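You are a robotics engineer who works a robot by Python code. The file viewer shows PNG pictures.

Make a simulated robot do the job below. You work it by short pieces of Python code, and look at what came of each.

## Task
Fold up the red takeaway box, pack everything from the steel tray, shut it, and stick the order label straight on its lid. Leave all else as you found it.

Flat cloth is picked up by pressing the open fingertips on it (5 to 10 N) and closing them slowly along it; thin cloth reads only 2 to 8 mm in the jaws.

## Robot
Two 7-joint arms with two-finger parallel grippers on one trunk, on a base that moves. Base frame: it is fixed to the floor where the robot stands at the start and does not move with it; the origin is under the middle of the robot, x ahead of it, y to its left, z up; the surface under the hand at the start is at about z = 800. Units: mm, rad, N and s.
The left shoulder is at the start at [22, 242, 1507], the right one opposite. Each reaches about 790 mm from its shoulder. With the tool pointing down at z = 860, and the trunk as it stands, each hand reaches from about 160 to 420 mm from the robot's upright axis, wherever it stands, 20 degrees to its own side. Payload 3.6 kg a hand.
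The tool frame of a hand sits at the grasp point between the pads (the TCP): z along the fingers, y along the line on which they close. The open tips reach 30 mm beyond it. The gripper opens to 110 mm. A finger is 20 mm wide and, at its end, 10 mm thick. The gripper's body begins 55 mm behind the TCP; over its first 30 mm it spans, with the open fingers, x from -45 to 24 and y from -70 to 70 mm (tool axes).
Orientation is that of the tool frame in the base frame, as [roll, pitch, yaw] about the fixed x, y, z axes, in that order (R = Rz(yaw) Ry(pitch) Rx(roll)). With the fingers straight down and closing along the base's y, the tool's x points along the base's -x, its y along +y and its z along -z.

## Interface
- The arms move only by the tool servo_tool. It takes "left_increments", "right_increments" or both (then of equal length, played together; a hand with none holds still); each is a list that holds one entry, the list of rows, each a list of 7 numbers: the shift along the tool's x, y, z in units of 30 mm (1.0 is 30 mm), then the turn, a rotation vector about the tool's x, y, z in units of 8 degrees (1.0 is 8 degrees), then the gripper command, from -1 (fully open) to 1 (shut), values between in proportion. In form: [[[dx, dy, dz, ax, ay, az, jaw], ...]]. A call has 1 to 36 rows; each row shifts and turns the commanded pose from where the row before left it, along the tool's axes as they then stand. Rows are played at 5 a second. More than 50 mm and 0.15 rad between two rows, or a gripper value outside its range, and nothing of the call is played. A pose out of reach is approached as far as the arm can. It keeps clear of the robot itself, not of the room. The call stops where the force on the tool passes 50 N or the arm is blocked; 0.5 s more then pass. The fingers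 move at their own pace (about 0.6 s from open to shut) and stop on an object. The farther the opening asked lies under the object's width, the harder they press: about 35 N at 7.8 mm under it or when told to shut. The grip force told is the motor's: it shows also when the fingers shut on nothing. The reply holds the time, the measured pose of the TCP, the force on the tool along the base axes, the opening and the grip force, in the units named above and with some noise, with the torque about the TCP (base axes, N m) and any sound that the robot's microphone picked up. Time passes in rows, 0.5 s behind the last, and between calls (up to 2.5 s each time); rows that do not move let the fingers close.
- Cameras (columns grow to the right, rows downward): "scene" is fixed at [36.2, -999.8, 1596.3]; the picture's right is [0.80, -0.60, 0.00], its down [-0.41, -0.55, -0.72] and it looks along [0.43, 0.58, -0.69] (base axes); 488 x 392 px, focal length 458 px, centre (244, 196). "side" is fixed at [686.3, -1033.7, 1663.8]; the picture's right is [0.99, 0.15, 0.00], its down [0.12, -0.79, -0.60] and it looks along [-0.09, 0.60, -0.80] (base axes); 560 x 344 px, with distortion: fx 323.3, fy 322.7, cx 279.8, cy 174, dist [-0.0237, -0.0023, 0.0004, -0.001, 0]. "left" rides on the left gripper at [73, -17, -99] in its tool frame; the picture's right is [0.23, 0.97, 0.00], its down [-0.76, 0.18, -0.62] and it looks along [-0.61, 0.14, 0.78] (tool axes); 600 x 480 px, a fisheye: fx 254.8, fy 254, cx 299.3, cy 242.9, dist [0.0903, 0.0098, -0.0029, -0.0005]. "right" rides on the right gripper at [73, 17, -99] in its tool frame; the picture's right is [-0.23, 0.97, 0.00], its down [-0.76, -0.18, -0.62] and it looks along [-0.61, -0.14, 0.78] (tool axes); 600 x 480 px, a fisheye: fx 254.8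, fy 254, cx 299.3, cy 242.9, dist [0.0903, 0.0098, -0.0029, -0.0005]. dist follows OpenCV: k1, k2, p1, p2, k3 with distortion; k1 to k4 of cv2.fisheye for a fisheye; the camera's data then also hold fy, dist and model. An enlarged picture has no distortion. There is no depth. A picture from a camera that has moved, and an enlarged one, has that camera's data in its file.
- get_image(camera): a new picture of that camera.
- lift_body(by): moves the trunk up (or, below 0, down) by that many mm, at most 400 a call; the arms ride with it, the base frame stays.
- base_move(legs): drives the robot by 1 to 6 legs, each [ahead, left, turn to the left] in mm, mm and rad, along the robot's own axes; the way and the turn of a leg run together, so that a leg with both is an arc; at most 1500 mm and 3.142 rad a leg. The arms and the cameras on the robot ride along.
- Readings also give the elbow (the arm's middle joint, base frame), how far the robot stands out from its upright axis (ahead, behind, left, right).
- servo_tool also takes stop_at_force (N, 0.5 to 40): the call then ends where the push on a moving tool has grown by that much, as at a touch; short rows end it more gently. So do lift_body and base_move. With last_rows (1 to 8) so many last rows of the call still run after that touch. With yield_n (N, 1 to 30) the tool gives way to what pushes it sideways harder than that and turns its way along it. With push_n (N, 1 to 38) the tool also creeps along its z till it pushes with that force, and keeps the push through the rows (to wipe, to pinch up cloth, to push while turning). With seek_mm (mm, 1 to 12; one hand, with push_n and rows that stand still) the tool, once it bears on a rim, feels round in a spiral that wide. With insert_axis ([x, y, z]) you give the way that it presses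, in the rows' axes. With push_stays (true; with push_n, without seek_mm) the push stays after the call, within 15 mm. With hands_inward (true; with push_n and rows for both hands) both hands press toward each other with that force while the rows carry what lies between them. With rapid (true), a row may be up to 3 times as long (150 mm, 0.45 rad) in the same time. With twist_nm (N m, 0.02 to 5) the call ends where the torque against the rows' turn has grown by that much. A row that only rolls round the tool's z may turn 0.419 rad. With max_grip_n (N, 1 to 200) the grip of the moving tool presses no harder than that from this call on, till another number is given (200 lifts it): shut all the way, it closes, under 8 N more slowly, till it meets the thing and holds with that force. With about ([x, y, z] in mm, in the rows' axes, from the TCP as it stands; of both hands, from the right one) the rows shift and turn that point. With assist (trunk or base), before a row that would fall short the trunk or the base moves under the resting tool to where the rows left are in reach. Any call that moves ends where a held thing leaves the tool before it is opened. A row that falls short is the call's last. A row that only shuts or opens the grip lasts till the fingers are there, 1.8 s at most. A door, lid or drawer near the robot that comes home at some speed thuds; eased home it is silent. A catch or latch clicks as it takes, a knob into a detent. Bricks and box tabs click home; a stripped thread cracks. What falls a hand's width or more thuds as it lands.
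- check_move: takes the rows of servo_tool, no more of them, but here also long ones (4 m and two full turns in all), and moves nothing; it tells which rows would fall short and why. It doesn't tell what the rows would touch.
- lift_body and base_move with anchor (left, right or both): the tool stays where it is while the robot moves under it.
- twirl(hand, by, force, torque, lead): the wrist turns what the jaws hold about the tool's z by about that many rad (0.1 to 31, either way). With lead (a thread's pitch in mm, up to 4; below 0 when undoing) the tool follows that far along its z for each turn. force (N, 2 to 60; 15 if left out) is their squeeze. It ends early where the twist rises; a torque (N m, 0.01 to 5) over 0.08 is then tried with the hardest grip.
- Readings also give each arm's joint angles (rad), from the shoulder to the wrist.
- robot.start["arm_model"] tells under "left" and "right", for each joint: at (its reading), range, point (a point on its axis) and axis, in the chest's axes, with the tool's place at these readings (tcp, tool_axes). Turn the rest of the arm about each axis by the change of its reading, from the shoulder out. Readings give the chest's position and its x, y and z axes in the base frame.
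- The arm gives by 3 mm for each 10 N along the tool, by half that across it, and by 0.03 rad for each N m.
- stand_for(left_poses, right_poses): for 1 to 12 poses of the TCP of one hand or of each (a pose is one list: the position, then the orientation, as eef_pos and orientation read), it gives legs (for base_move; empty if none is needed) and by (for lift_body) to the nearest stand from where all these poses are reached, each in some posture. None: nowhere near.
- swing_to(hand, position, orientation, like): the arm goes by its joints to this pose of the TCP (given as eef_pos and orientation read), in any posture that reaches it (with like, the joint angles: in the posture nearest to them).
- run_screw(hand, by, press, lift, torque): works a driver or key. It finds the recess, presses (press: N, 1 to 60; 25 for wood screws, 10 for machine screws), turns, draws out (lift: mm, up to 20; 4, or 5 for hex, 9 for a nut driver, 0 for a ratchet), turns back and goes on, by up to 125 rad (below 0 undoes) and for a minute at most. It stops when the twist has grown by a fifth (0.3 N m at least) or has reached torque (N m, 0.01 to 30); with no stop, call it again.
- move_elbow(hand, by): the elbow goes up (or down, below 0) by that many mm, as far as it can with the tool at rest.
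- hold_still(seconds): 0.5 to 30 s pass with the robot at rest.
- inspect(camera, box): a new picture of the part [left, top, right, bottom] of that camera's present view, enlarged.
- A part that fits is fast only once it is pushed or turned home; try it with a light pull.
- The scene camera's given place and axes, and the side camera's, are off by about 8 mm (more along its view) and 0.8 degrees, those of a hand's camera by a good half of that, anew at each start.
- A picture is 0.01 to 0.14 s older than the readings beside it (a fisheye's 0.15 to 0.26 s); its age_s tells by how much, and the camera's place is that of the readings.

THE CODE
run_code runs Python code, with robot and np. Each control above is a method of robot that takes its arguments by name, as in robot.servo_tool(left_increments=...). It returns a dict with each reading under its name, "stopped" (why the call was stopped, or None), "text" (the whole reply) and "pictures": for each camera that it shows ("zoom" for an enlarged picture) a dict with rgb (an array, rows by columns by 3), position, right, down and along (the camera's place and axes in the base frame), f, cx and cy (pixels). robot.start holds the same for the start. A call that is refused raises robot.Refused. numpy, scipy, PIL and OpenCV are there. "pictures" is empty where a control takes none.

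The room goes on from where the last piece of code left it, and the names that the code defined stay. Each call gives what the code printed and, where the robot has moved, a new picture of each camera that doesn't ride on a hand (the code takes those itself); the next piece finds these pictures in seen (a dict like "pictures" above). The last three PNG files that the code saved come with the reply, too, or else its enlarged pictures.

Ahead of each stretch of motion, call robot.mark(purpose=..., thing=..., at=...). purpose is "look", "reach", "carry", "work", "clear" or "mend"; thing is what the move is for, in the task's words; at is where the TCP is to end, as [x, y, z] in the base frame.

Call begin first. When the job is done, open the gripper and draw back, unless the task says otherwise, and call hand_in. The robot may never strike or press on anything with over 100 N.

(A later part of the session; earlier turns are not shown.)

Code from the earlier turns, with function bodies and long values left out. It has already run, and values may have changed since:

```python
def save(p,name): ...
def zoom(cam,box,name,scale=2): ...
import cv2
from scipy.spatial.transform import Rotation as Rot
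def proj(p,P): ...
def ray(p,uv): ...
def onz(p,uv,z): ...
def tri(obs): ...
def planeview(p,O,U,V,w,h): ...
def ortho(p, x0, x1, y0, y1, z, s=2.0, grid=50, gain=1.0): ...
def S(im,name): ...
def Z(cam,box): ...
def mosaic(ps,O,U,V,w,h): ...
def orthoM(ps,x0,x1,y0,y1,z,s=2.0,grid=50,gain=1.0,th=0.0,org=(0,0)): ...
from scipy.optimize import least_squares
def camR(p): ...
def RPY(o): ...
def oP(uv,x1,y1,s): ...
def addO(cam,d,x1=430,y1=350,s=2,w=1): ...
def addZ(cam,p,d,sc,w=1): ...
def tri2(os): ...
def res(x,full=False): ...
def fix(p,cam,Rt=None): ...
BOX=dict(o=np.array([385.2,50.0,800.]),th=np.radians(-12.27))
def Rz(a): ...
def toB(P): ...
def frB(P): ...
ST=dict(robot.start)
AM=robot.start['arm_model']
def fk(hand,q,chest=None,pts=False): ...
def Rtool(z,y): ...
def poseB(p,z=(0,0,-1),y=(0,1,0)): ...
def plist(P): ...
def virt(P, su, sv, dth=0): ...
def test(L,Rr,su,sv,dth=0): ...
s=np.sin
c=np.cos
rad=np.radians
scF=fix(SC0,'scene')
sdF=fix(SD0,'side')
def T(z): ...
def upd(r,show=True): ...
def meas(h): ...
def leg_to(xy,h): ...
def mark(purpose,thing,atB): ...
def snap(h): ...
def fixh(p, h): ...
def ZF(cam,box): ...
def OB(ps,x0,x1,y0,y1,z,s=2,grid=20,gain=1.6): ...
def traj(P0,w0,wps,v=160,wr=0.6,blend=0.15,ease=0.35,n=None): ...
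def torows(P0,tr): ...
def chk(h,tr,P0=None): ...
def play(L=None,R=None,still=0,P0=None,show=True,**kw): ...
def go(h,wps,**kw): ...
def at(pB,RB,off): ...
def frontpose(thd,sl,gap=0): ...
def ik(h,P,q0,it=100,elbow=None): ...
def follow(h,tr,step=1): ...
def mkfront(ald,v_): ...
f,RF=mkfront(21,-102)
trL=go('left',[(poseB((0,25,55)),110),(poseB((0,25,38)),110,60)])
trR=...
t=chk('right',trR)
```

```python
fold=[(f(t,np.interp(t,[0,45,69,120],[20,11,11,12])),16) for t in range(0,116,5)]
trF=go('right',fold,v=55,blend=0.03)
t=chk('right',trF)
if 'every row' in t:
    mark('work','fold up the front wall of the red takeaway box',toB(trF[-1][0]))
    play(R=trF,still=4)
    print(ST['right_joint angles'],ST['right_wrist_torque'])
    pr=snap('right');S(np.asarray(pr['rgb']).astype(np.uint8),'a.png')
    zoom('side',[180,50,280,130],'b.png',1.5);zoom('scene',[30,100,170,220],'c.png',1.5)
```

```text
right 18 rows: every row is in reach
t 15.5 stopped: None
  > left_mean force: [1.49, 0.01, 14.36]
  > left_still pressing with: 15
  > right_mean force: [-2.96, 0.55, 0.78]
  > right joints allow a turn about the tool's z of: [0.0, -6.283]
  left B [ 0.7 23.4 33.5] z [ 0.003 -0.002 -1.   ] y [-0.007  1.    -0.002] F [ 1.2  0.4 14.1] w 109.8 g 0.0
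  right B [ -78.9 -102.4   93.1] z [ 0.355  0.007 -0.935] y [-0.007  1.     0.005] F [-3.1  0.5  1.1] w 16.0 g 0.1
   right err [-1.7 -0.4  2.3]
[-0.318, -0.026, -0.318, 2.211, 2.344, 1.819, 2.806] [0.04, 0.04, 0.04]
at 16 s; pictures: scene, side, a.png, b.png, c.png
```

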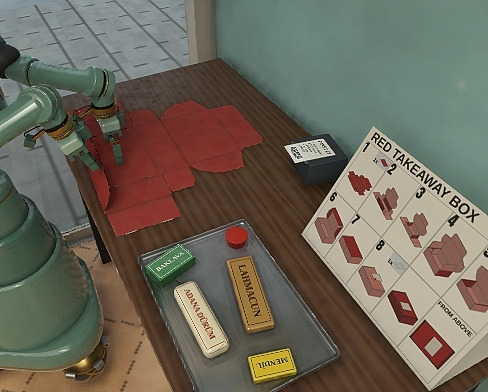

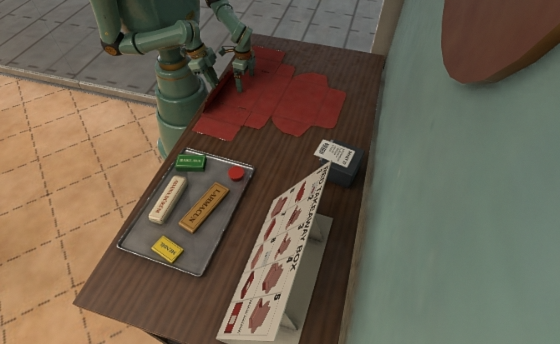

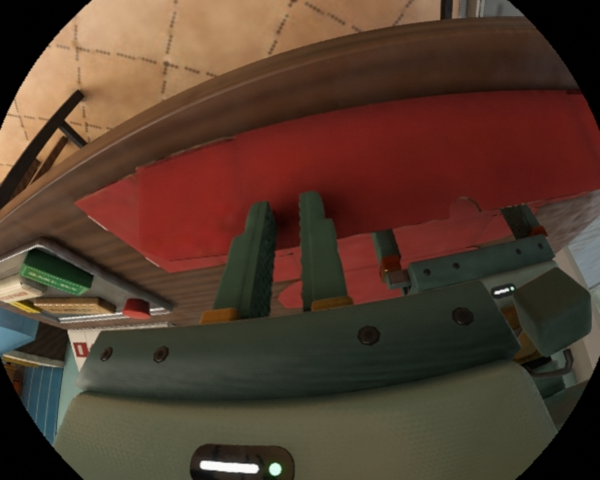

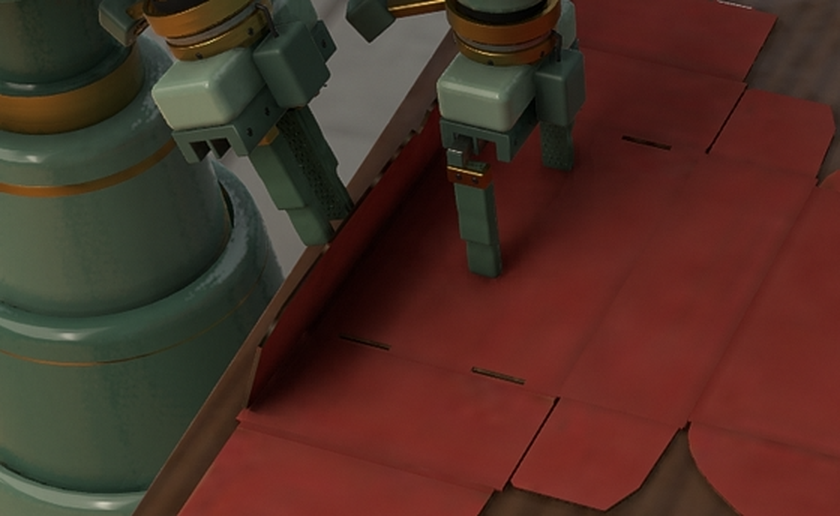

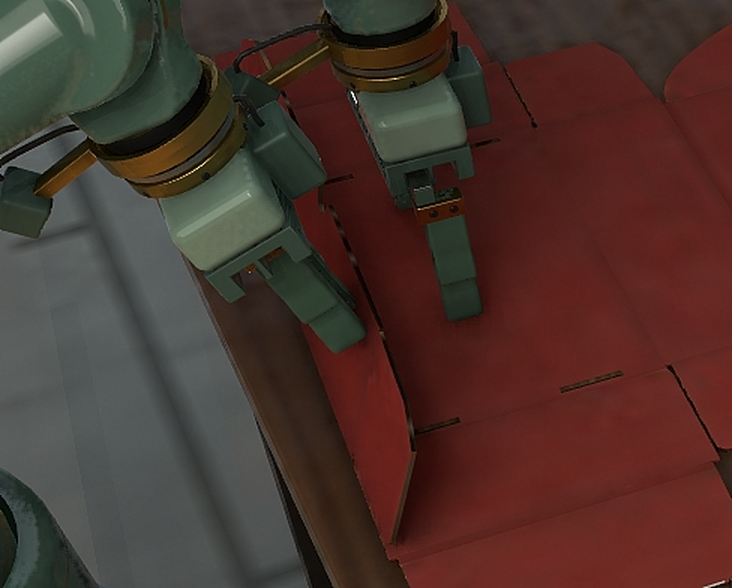

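```python
# ---- box model ----
def Hm(axis,pt,deg):
    M=np.eye(4);Rm=Rot.from_rotvec(np.asarray(axis,float)*rad(deg)).as_matrix();M[:3,:3]=Rm;M[:3,3]=np.asarray(pt)-Rm@np.asarray(pt);return M
ZH=1.35
def panels(a):
    g=lambda k:a.get(k,0.)
    T={'bottom':np.eye(4)};P={}
    P['bottom']=[(-86,-133),(86,-133),(86,133),(-86,133)]
    T['front']=Hm((0,1,0),(-86,0,ZH),g('front'));P['front']=[(-86,-130.5),(-169,-130.5),(-169,130.5),(-86,130.5)]
    T['back']=Hm((0,-1,0),(86,0,ZH),g('back'));P['back']=[(86,-130.5),(169,-130.5),(169,130.5),(86,130.5)]
    T['lid']=T['back']@Hm((0,-1,0),(169,0,ZH),g('lid'));P['lid']=[(169,-122),(338.5,-122),(338.5,122),(169,122)]
    T['tuck']=T['lid']@Hm((0,-1,0),(338.5,0,ZH),g('tuck'));P['tuck']=[(338.5,-117.5),(393,-117.5),(409,-111),(415.5,-95),(415.5,95),(409,111),(393,117.5),(338.5,117.5)]
    for n,sg in(('L',1),('R',-1)):
        ax=(sg,0,0)
        for w,su in(('front',-1),('back',1)):
            k='e'+w[0].upper()+n
            T[k]=T[w]@Hm(ax,(0,sg*130.5,ZH),g(k));P[k]=[(su*u,sg*v) for u,v in((89.5,130.5),(89.5,208),(93.5,212),(151,212),(163,187.5),(167,130.5))]
        T['d'+n]=T['lid']@Hm(ax,(0,sg*122,ZH),g('d'+n));P['d'+n]=[(u,sg*v) for u,v in((172,122),(174,134),(182,149),(197,165),(218,181),(244,195.5),(305.5,195.5),(332,122))]
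        T['o'+n]=Hm(ax,(0,sg*133,ZH),g('o'+n));P['o'+n]=[(-88,sg*133),(-88,sg*217),(88,sg*217),(88,sg*133)]
        T['r'+n]=T['o'+n]@Hm(ax,(0,sg*217,ZH),g('i'+n)/2);P['r'+n]=[(-83.5,sg*217),(-83.5,sg*223),(83.5,sg*223),(83.5,sg*217)]
        T['i'+n]=T['r'+n]@Hm(ax,(0,sg*223,ZH),g('i'+n)/2);P['i'+n]=[(u,sg*v) for u,v in((-83.5,223),(-80.5,304),(-62,304),(-60,307),(-31,307),(-29,304),(29,304),(31,307),(60,307),(62,304),(80.5,304),(83.5,223))]
        for su,nm in((1,'B'),(-1,'F')):
            T['s'+nm+n]=np.eye(4);P['s'+nm+n]=[(su*28,sg*124.5),(su*63.7,sg*124.5),(su*63.7,sg*129),(su*28,sg*129)]
    return T,P
def mpt(a,k,uv,z=2.7):
    T,_=panels(a); return (T[k]@np.array([uv[0],uv[1],z,1]))[:3]
ANG={}
def overlay(p,a=None,name='a.png',scale=1.5,only=None,gain=1.3,z=2.7):
    a=ANG if a is None else a
    im=cv2.resize(np.clip(np.asarray(p['rgb']).astype(float)*gain,0,255).astype(np.uint8),None,fx=scale,fy=scale,interpolation=cv2.INTER_CUBIC)
    T,P=panels(a)
    for k in P:
        if only is not None and k not in only: continue
        Q=np.array([(T[k]@np.array([u,v,z,1]))[:3] for u,v in P[k]]);Q=np.vstack([Q,Q[:1]])
        Q=np.concatenate([np.linspace(Q[i],Q[i+1],max(2,int(np.linalg.norm(Q[i+1]-Q[i])/4))) for i in range(len(Q)-1)])
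        uv=(proj(p,frB(Q))+.5)*scale-.5
        for x,y in uv:
            if 0<=x<im.shape[1] and 0<=y<im.shape[0]: cv2.circle(im,(int(round(x*16)),int(round(y*16))),10,(0,255,255),-1,cv2.LINE_AA,4)
    if name: S(im,name)
    return im
def look(cam,cB,half):
    """enlarged picture round box point cB, half = half width in mm"""
    p0=scF if cam=='scene' else sdF if cam=='side' else snap(cam)
    cw=frB(cB);uv=proj(p0,cw);H,W=p0['rgb'].shape[:2]
    r=half*p0['f']/np.linalg.norm(cw-p0['position']); ry=r*H/W
    x0=np.clip(uv[0]-r,0,W-2*r);y0=np.clip(uv[1]-ry,0,H-2*ry)
    return ZF(cam,[x0,y0,x0+2*r,y0+2*ry])
trF=go('right',[(f(t,12),16) for t in (105,96,88)],v=55,blend=0.03)
mark('work','ease the front wall back to upright',toB(trF[-1][0]))
play(R=trF,still=4)
ANG['front']=88
p1=look('scene',(-30,-80,30),210);overlay(p1,name='a.png',scale=2)
p2=look('side',(-30,-50,30),260);overlay(p2,name='b.png',scale=2)
pr=snap('right');overlay(pr,name='c.png')
```

```text
t 17.4 stopped: None
  > left_mean force: [1.57, 0.14, 14.43]
  > left_still pressing with: 15
  > right_mean force: [-1.55, 0.66, 0.19]
  > right joints allow a turn about the tool's z of: [0.0, -6.283]
  left B [ 0.7 23.4 33.5] z [ 0.001 -0.002 -1.   ] y [-0.007  1.    -0.002] F [ 1.2  0.5 15. ] w 109.8 g 0.2
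  right B [-108.1 -102.6   95.1] z [ 0.36  -0.006 -0.933] y [ 0.002  1.    -0.006] F [-2.7 -0.3 -0.9] w 16.0 g 0.0
   right err [ 1.9 -0.6 -1.6]
at 17 s; pictures: scene, side, a.png, b.png, c.png
```

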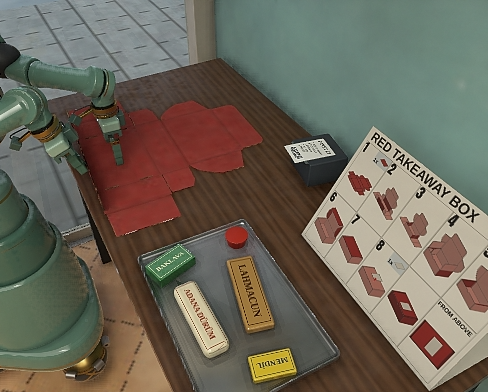

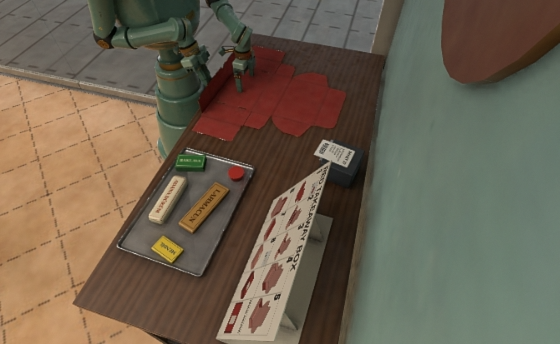

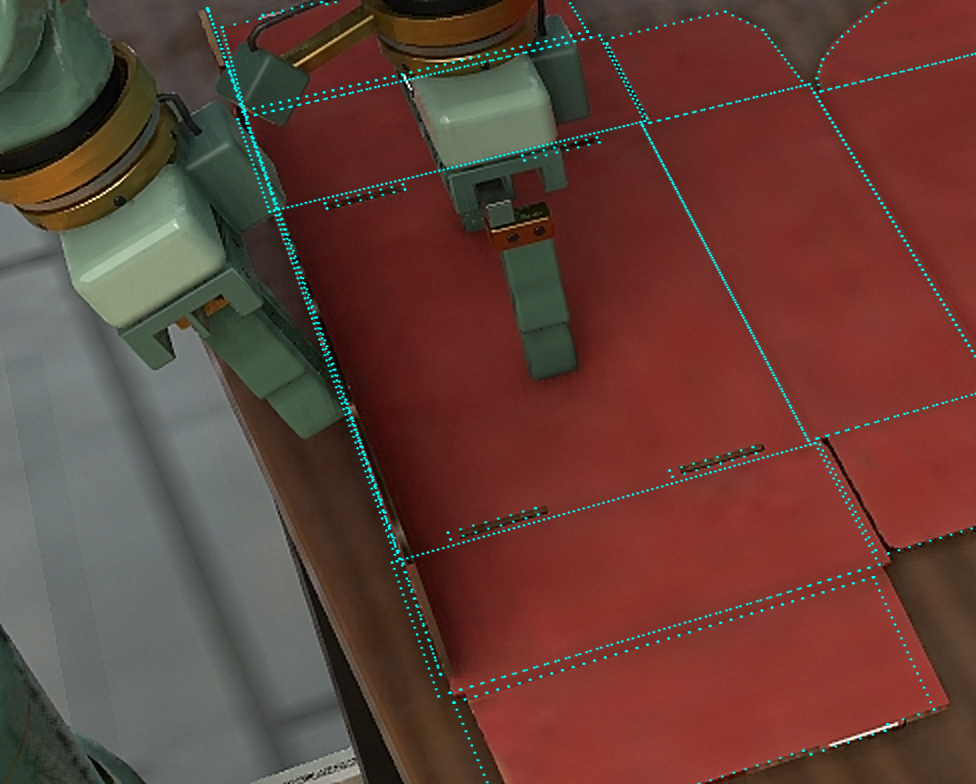

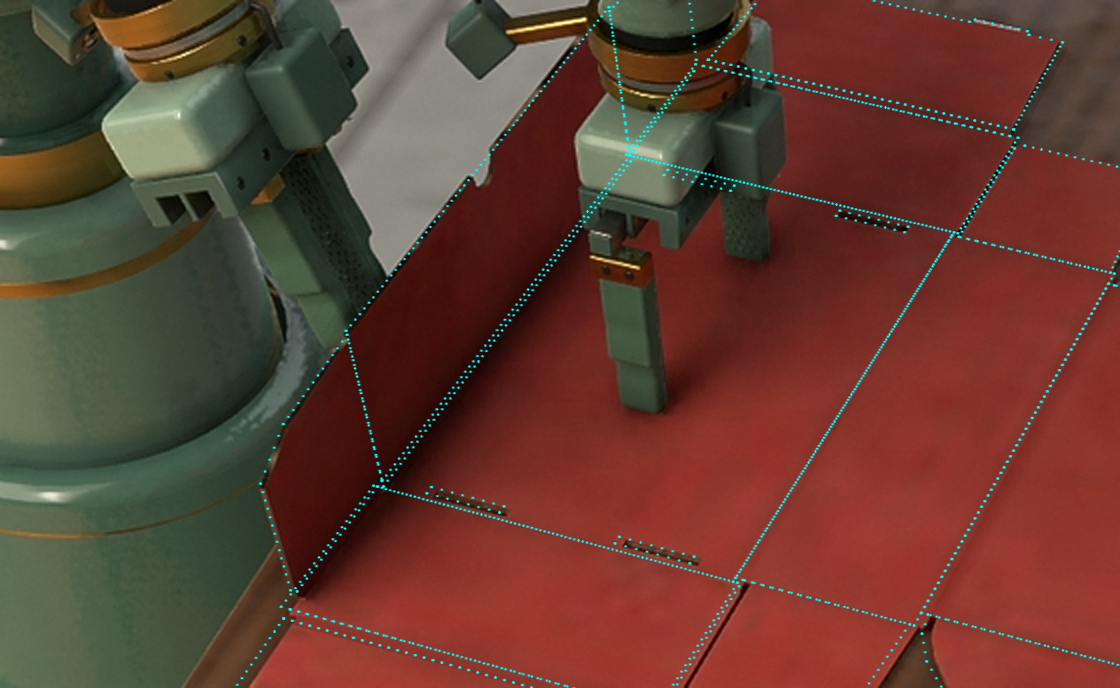

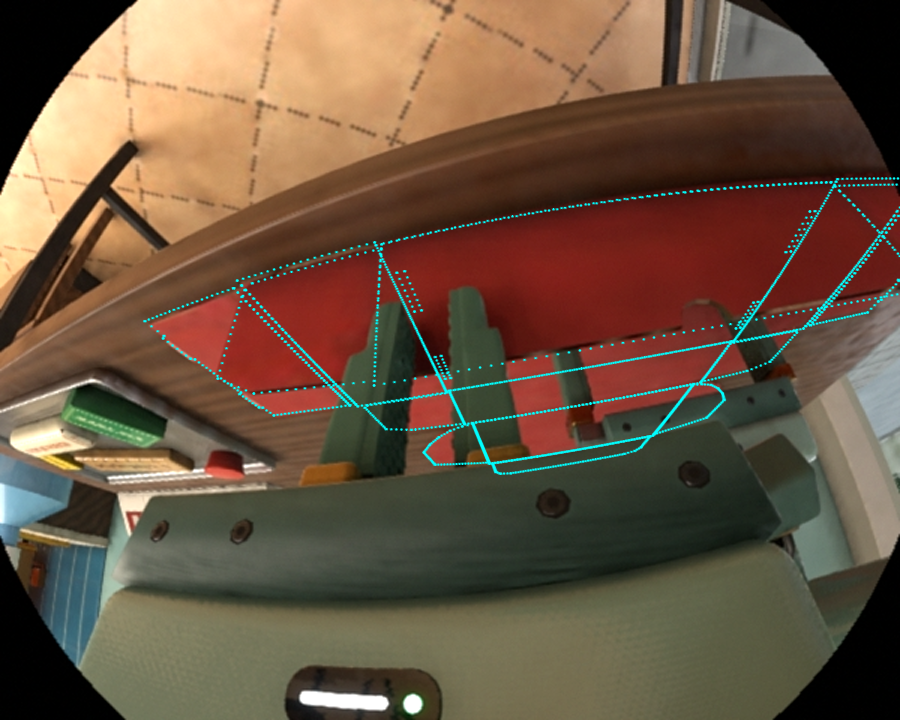

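```python
def fit(cl,free=('x','y','th'),pts=None,apply=True):
    """cl: list of (picture,scale,panel,(u,v[,z]),(px,py))"""
    o0=BOX['o'].copy();t0=BOX['th'];a0=dict(ANG)
    def setx(x):
        a=dict(a0);o=o0.copy();t=t0
        for k,val in zip(free,x):
            if k=='x':o=o+Rz(t0)@[val,0,0]
            elif k=='y':o=o+Rz(t0)@[0,val,0]
            elif k=='th':t=t0+rad(val)
            else:a[k]=a0.get(k,0)+val
        return o,t,a
    def rs(x):
        o,t,a=setx(x);T,_=panels(a);out=[]
        for p,sc,k,uv,px in cl:
            Q=(T[k]@np.array([uv[0],uv[1],uv[2] if len(uv)>2 else 2.7,1]))[:3];W=Rz(t)@Q+o
            out+=list(np.cross(W-p['position'],ray(p,((px[0]+.5)/sc-.5,(px[1]+.5)/sc-.5))))
        return np.array(out+list(np.array(x)*0.003))
    so=least_squares(rs,np.zeros(len(free)));o,t,a=setx(so.x)
    print('fit',{k:round(float(v if k in('x','y','th') else a[k]),2) for k,v in zip(free,so.x)},'res',np.linalg.norm(rs(so.x)[:3*len(cl)].reshape(-1,3),axis=1).round(1))
    if apply: BOX['o']=o;BOX['th']=t;ANG.update(a)
fit([(p1,2,'bottom',(45.8,-126.7),(722,458)),(p1,2,'bottom',(-45.8,-126.7),(504,524)),(p1,2,'bottom',(-45.8,126.7),(366,196)),(p1,2,'iR',(80.5,-304),(947,703)),
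     (p2,2,'bottom',(45.8,-126.7),(661,553)),(p2,2,'bottom',(-45.8,-126.7),(472,505)),(p2,2,'bottom',(45.8,126.7),(872,221)),(p2,2,'iL',(80.5,304),(1058,43)),(p2,2,'eFR',(-151,-212),(265,486)),(p2,2,'eFR',(-163,-187.5),(285,428))],free=('x','y','th','front'))
f,RF=mkfront(21,-102)
trF=go('right',[(f(t,14),16) for t in range(95,146,5)],v=60,blend=0.03)
chk('right',trF)
```

```text
fit {'x': 2.13, 'y': -0.83, 'th': 0.76, 'front': 86.27} res [0.6 0.6 0.7 0.7 0.6 0.7 0.3 1.1 0.9 0.2]
right 8 rows: every row is in reach
at 17 s; pictures: scene, side
```

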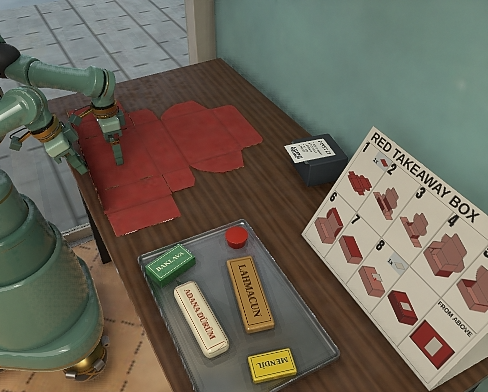

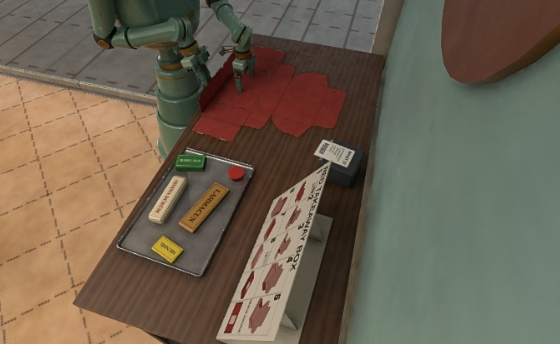

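```python
r=upd(robot.hold_still(seconds=2.0))
```

```text
t 19.4 stopped: None
  > left_mean force: [1.25, 0.38, 14.4]
  > left_still pressing with: 15
  > right_mean force: [-1.59, 0.41, -0.11]
  left B [-1.1 24.2 33.5] z [ 0.001 -0.002 -1.   ] y [ 0.007  1.    -0.002] F [ 1.5  0.4 15.4] w 109.8 g 0.1
  right B [-111.5 -100.3   95.1] z [ 0.36  -0.011 -0.933] y [ 0.015  1.    -0.006] F [-1.5 -0.4  0.5] w 16.0 g 0.0
at 19 s; pictures: scene, side
```

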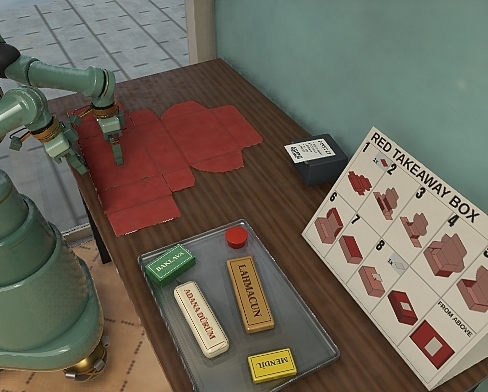

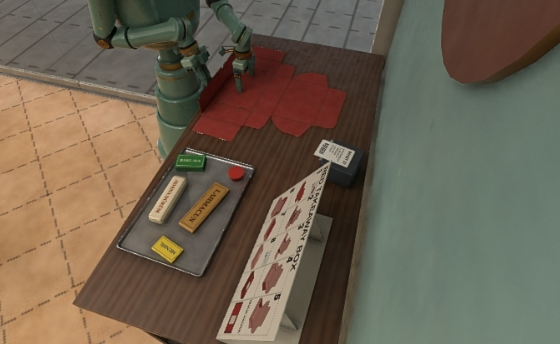

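```python
trF=go('right',[(f(t,15),16) for t in list(range(95,141,5))+[144]],v=60,blend=0.03)
mark('work','crease the front wall of the red takeaway box',toB(trF[-1][0]))
play(R=trF,still=4)
ANG['front']=142
p2=look('side',(-30,-50,30),260);overlay(p2,name='a.png',scale=1.5,only=['front','eFR','bottom'])
trF=go('right',[(f(t,15),16) for t in list(range(135,71,-9))],v=70,blend=0.03)
mark('clear','front wall of the red takeaway box',toB(trF[-1][0]))
play(R=trF,still=3)
ANG['front']=85
p1=look('scene',(-30,-80,30),210);overlay(p1,name='b.png',scale=2,only=['front','eFR','bottom','sBR','sFR'])
p2=look('side',(-30,-50,30),260);overlay(p2,name='c.png',scale=2,only=['front','eFR','bottom','sBR','sFR'])
```

```text
t 21.9 stopped: None
  > left_mean force: [1.56, -0.56, 15.38]
  > left_still pressing with: 15
  > right_mean force: [-5.86, 1.02, 7.02]
  > right joints allow a turn about the tool's z of: [0.0, -6.283]
  left B [-1.1 24.2 33.5] z [ 0.003 -0.002 -1.   ] y [ 0.007  1.    -0.002] F [ 2.2 -0.7 12.6] w 109.8 g 0.0
  right B [ -51.6 -100.7   69.6] z [ 0.36   0.003 -0.933] y [0.003 1.    0.004] F [-6.4  0.1  7.1] w 16.3 g 0.0
   right err [0.3 1.3 2.8]
t 24.2 stopped: None
  > left_mean force: [-0.15, -0.41, 14.29]
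  > left_still pressing with: 15
  > right_mean force: [0.24, -0.18, 0.13]
  > right joints allow a turn about the tool's z of: [0.0, -6.283]
  left B [-1.1 24.2 33.5] z [ 0.001 -0.002 -1.   ] y [ 0.007  1.    -0.002] F [-0.6 -0.8 13.9] w 109.8 g 0.1
  right B [-129.2 -102.3   86.9] z [ 0.359 -0.004 -0.933] y [ 0.002  1.    -0.003] F [0.4 0.4 0.3] w 15.9 g 0.1
   right err [-0.8 -0.3 -3.1]
at 24 s; pictures: scene, side, a.png, b.png, c.png
```

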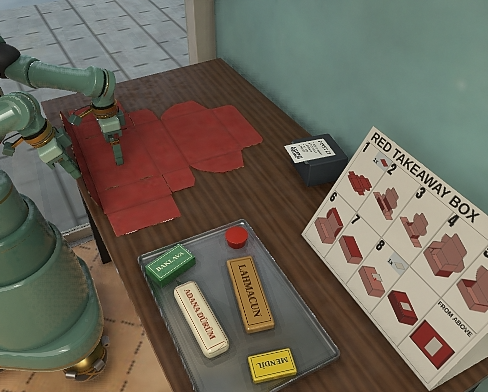

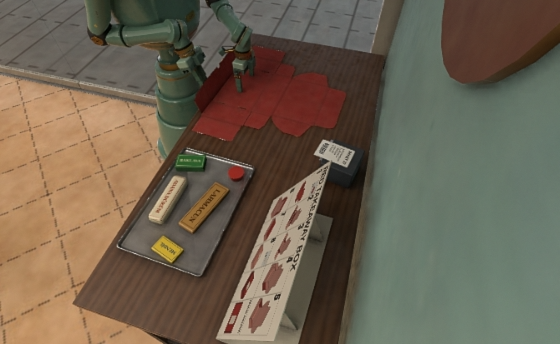

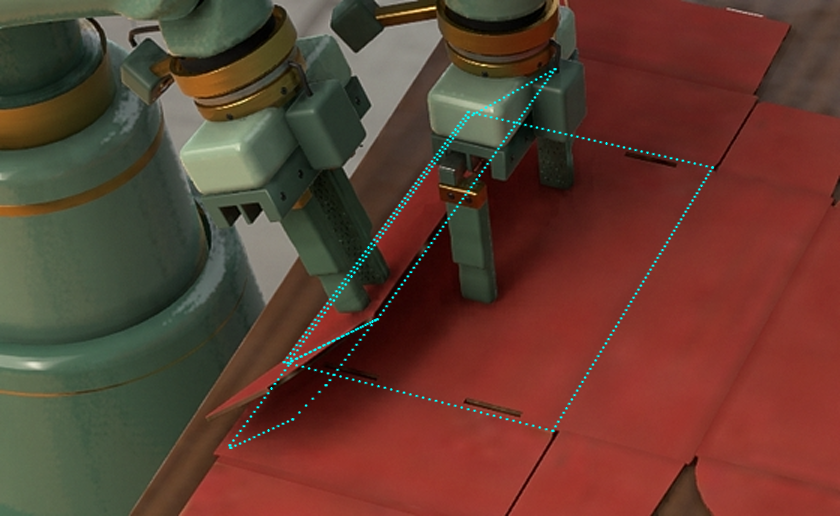

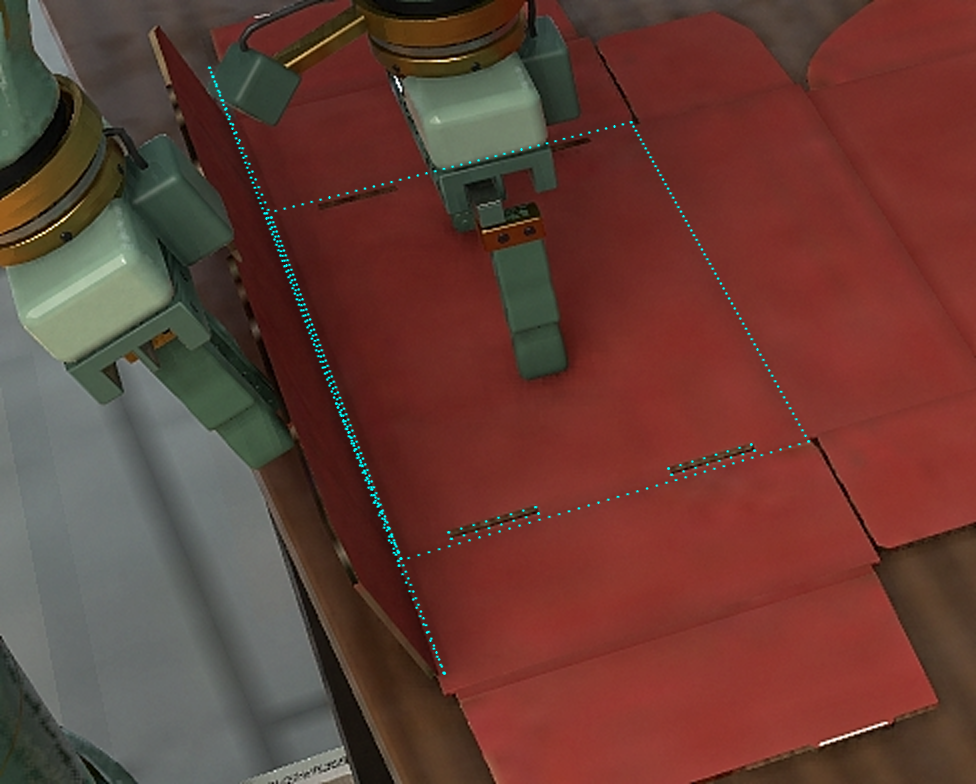

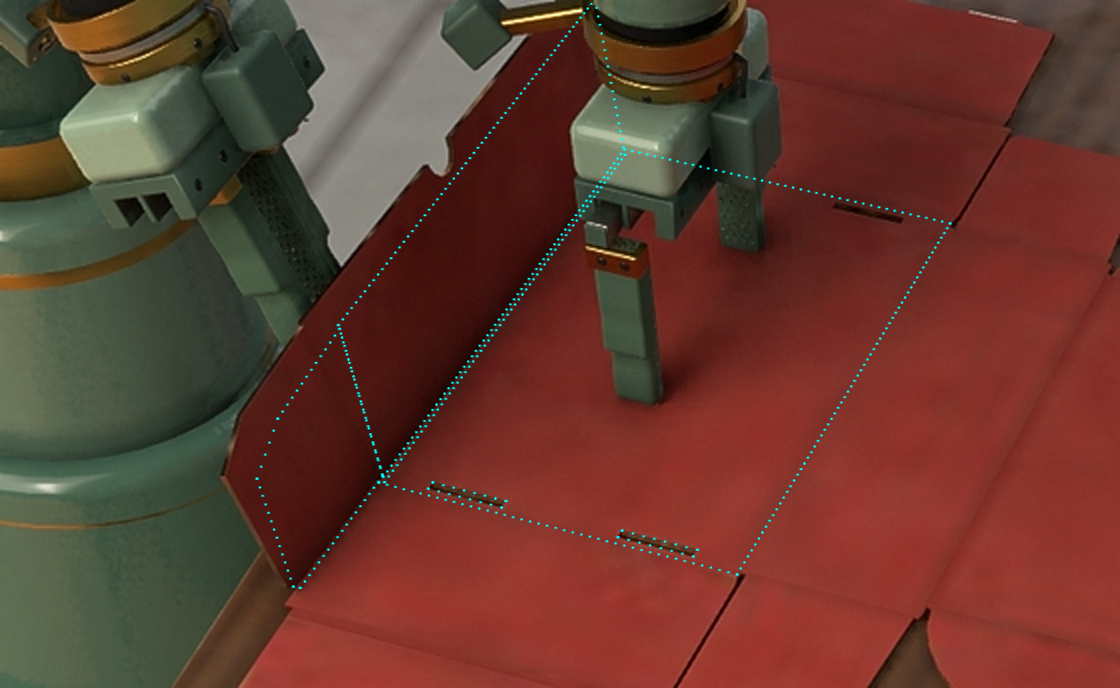

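```python
ANG['front']=69
only=['front','eFR','eFL']
p1=look('scene',(-110,-160,40),110);overlay(p1,name='a.png',scale=2,only=only)
p2=look('side',(-100,0,40),230);overlay(p2,name='b.png',scale=2,only=only)
pl=snap('left');pr=snap('right')
S(np.hstack([overlay(pl,name=None,scale=1.3,only=only),overlay(pr,name=None,scale=1.3,only=only)]),'c.png')
```

```text
at 24 s; pictures: a.png, b.png, c.png
```

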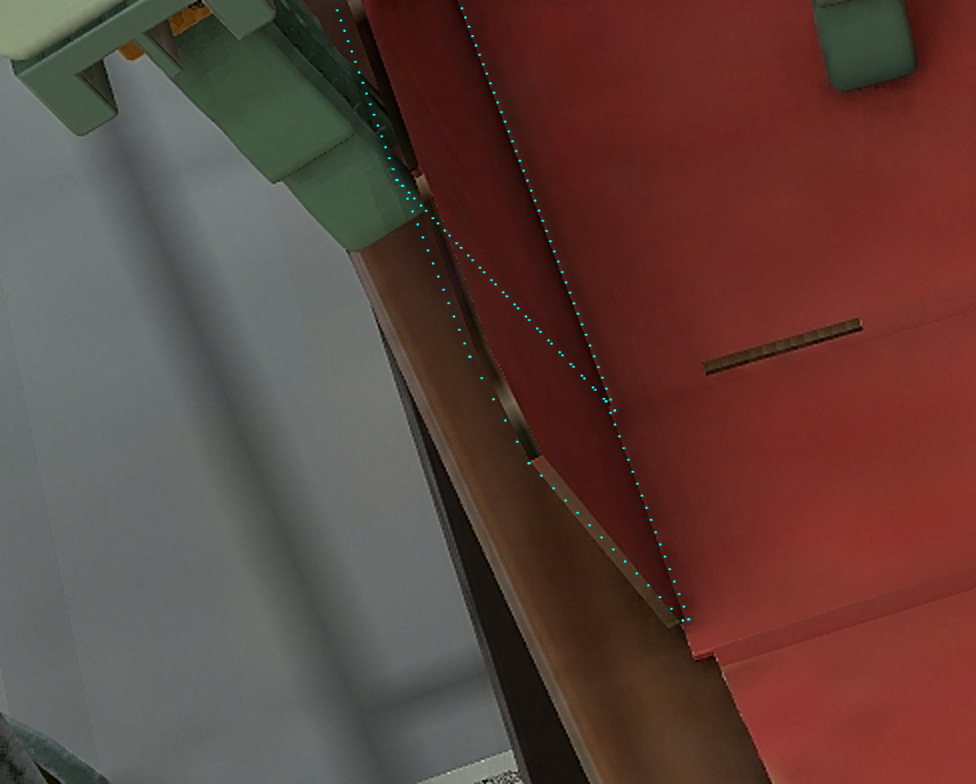

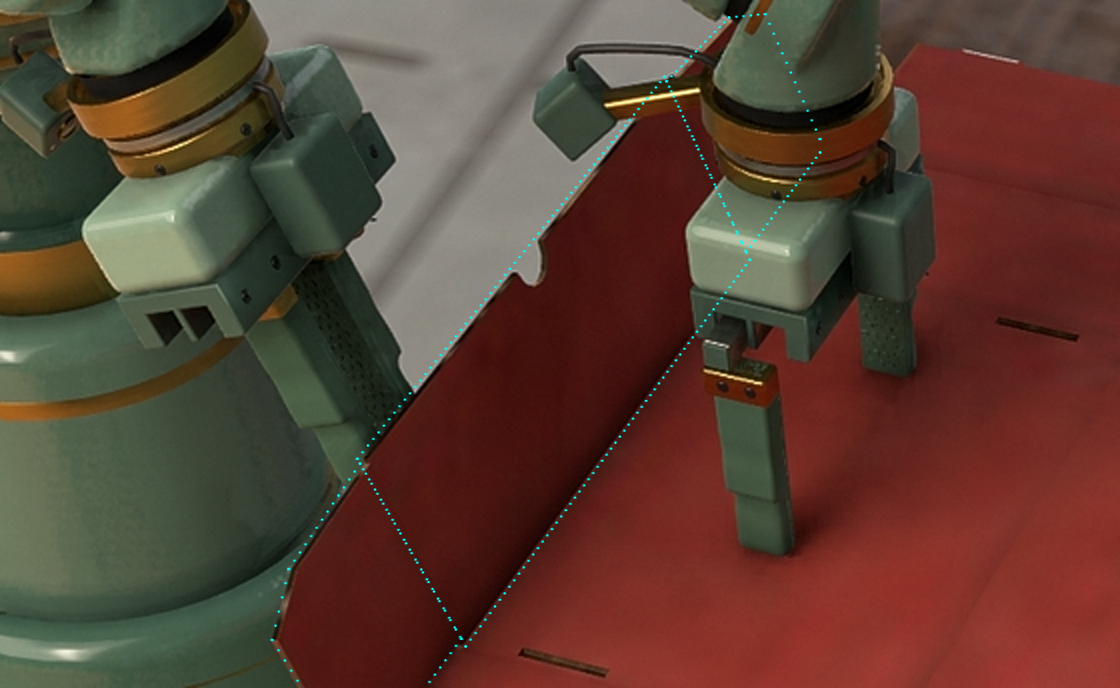

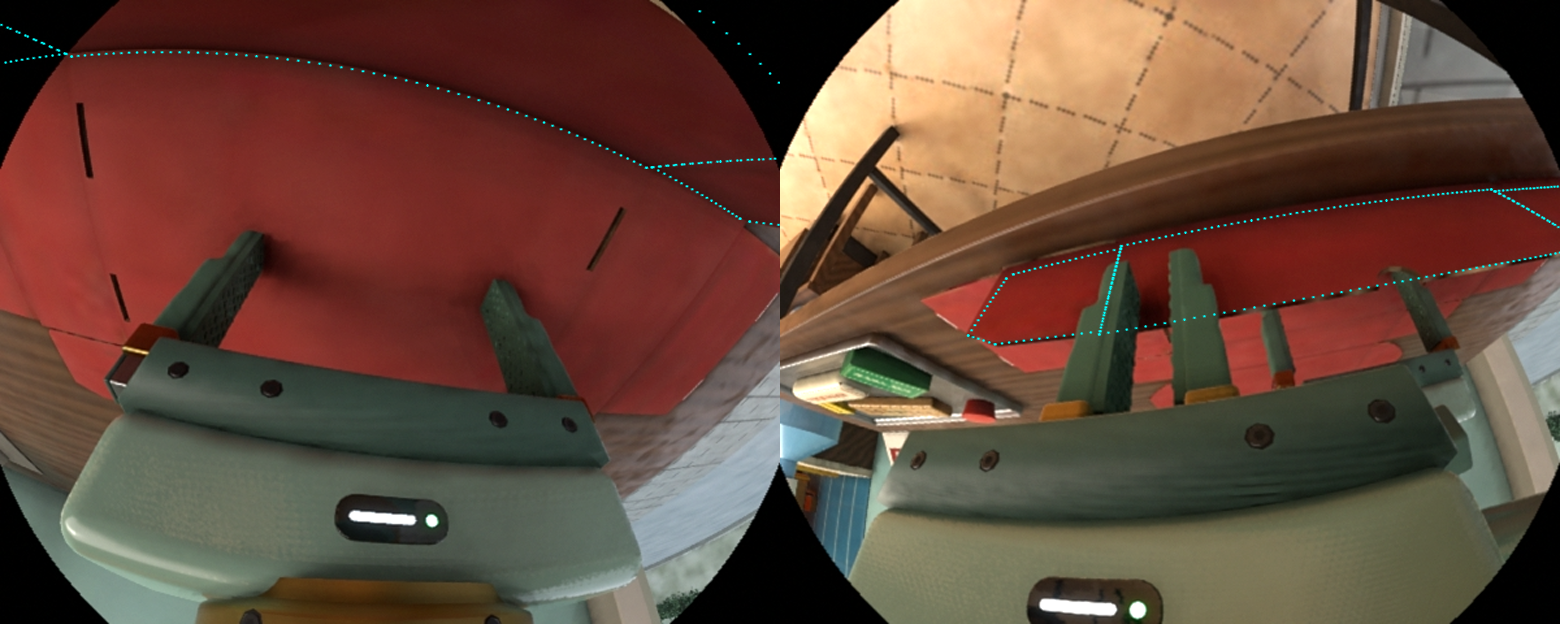

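```python
ANG['front']=70
def wallframe(which,thd):
    su=-1 if which=='F' else 1; th=rad(thd)
    b=np.array([su*c(th),0,s(th)]); n=np.array([-su*s(th),0,c(th)]); return np.array([su*86,0,ZH]),b,n
def earpt(which,side,thd,phid,d,h):
    sg=1 if side=='L' else -1; H,b,n=wallframe(which,thd)
    return H+np.array([0,sg*130.5,0])+h*b+d*(c(rad(phid))*np.array([0,sg,0])+s(rad(phid))*n)
H,b,n=wallframe('F',70); RP=Rtool(-b,(0,1,0))
def post(ph,d=50,h=22): return at(earpt('F','R',70,ph,d,h),RP,(0,0,30))
wps=[(at(H+np.array([0,-140,0])+50*b-22*n,RP,(0,0,30)),4,130),(post(-26,52,26),0,130)]+[(post(p),0,85) for p in range(-15,136,15)]
tr1=go('right',wps,blend=0.08)
tr2=traj(tr1[-1][:2],0,[(post(p,50,h),0,110) for p,h in((120,22),(100,24),(80,28),(60,36),(42,50))],blend=0.08)
chk('right',tr1+tr2);print(len(tr1),len(tr2))
```

```text
right 20 rows: every row is in reach
14 6
at 24 s; pictures: scene, side
```

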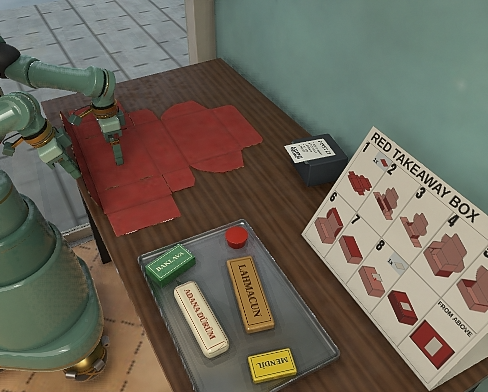

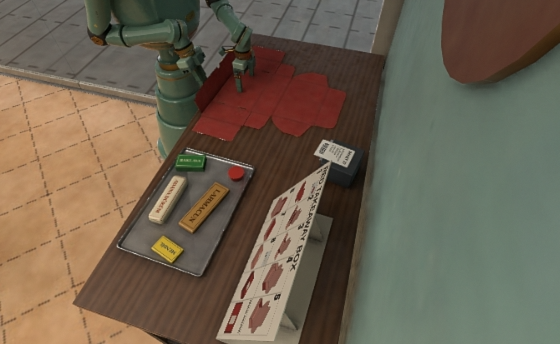

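```python
mark('work','fold in the front right ear of the red takeaway box',toB(tr1[-1][0]))
play(R=tr1,still=3)
ANG['eFR']=150
p1=look('scene',(-70,-130,50),140);overlay(p1,name='a.png',scale=1.5,only=only)
pr=snap('right');overlay(pr,name='b.png',only=only)
```

```text
t 27.7 stopped: None
  > left_mean force: [-0.35, -0.43, 14.71]
  > left_still pressing with: 15
  > right_mean force: [0.69, -0.4, 0.15]
  > right joints allow a turn about the tool's z of: [0.0, -6.283]
  left B [-1.1 24.2 33.5] z [ 0.001 -0.002 -1.   ] y [ 0.007  1.    -0.002] F [ 0.  -1.  15.1] w 109.8 g 0.1
  right B [-68.6 -97.4  63.2] z [ 0.338  0.002 -0.941] y [-0.004  1.     0.001] F [0.2 0.1 0.2] w 0.0 g 26.8
   right err [ 1.9 -2.3  0.9]
at 28 s; pictures: scene, side, a.png, b.png
```

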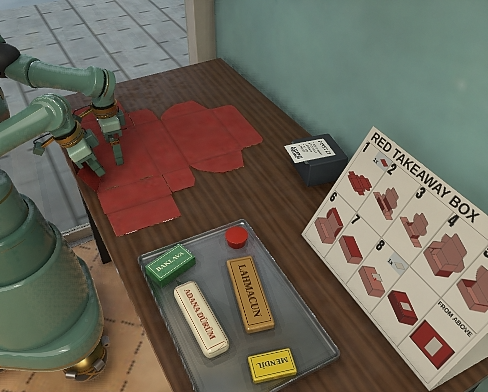

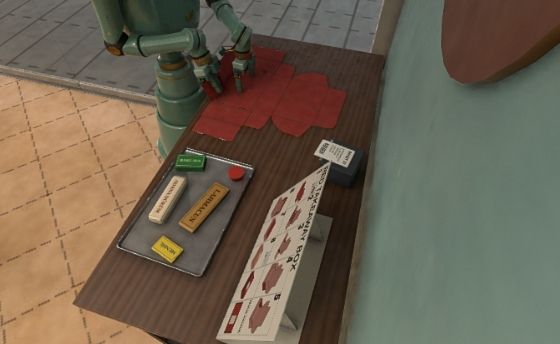

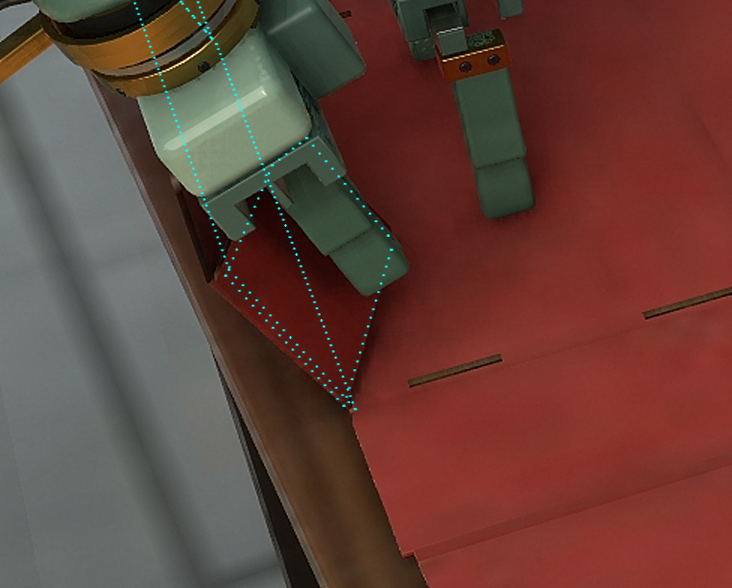

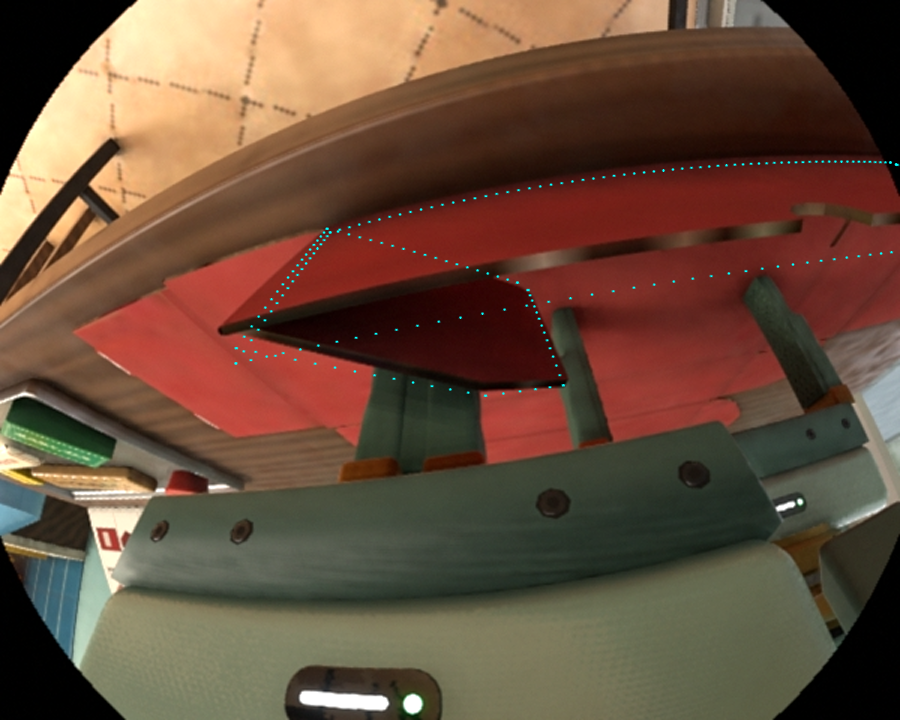

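```python
def tiltR(deg,sg=-1):
    # tool leaning so that it points toward the box from side sg (-1 right, +1 left); closes along v
    return Rtool((0,-sg*s(rad(deg)),-c(rad(deg))),(0,1,0))
def padA(pB,RB,w,sg=-1): return at(pB,RB,(0,sg*w/2,30))
uE=122
wps=[(post(p,50,h),0,110) for p,h in((120,22),(100,24),(80,28),(60,38),(40,60))]
wps+=[(padA((-40,-205,118),Rtool((.25,0.03,-.97),(0,1,0)),20),20,160),(padA((70,-216,85),tiltR(3),70),70,180),(padA((uE,-216,35),tiltR(3),80),80,160),(padA((uE,-216,10),tiltR(3),80),80,70)]
tr=go('right',wps,blend=0.1)
t=chk('right',tr)
def earlift(ph,r,tl,w): return (padA((uE,-130.5-r*c(rad(ph)),ZH+r*s(rad(ph))),tiltR(tl),w),w)
test_tr=traj(tr[-1][:2],80,[earlift(0,82,3,80),earlift(15,81,8,80),earlift(30,81,20,70),earlift(45,70,25,50),earlift(70,60,20,40),earlift(100,60,10,40),earlift(130,60,0,40),earlift(150,60,0,40)])
chk('right',tr+test_tr)
if 'every row' in t:
    mark('reach','back right ear of the red takeaway box',toB(tr[-1][0]))
    play(R=tr,still=2)
    ANG['eFR']=75
    p1=look('scene',(0,-160,30),190);overlay(p1,name='a.png',scale=2,only=only+['eBR'])
    p2=look('side',(0,-150,30),220);overlay(p2,name='b.png',scale=2,only=only+['eBR'])
    pr=snap('right');overlay(pr,name='c.png',only=only+['eBR'])
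    print(ST['right_joint angles'])
```

```text
right 16 rows: every row is in reach
right 26 rows: every row is in reach
t 31.4 stopped: None
  > left_mean force: [-0.57, -0.41, 15.34]
  > left_still pressing with: 15
  > right_mean force: [-0.09, -0.16, -0.14]
  > right joints allow a turn about the tool's z of: [0.698, -5.585]
  left B [-1.1 24.2 33.5] z [ 0.001  0.002 -1.   ] y [0.007 1.    0.002] F [-1.1  0.5 15.4] w 109.8 g 0.1
  right B [ 121.8 -177.5   41.9] z [ 0.002  0.051 -0.999] y [0.003 0.999 0.051] F [-0.1  0.3 -0.5] w 80.3 g 0.1
   right err [-0.2  0.1 -0.2]
[0.534, -0.084, 0.108, 1.126, 2.436, 1.944, 2.442]
at 31 s; pictures: scene, side, a.png, b.png, c.png
```

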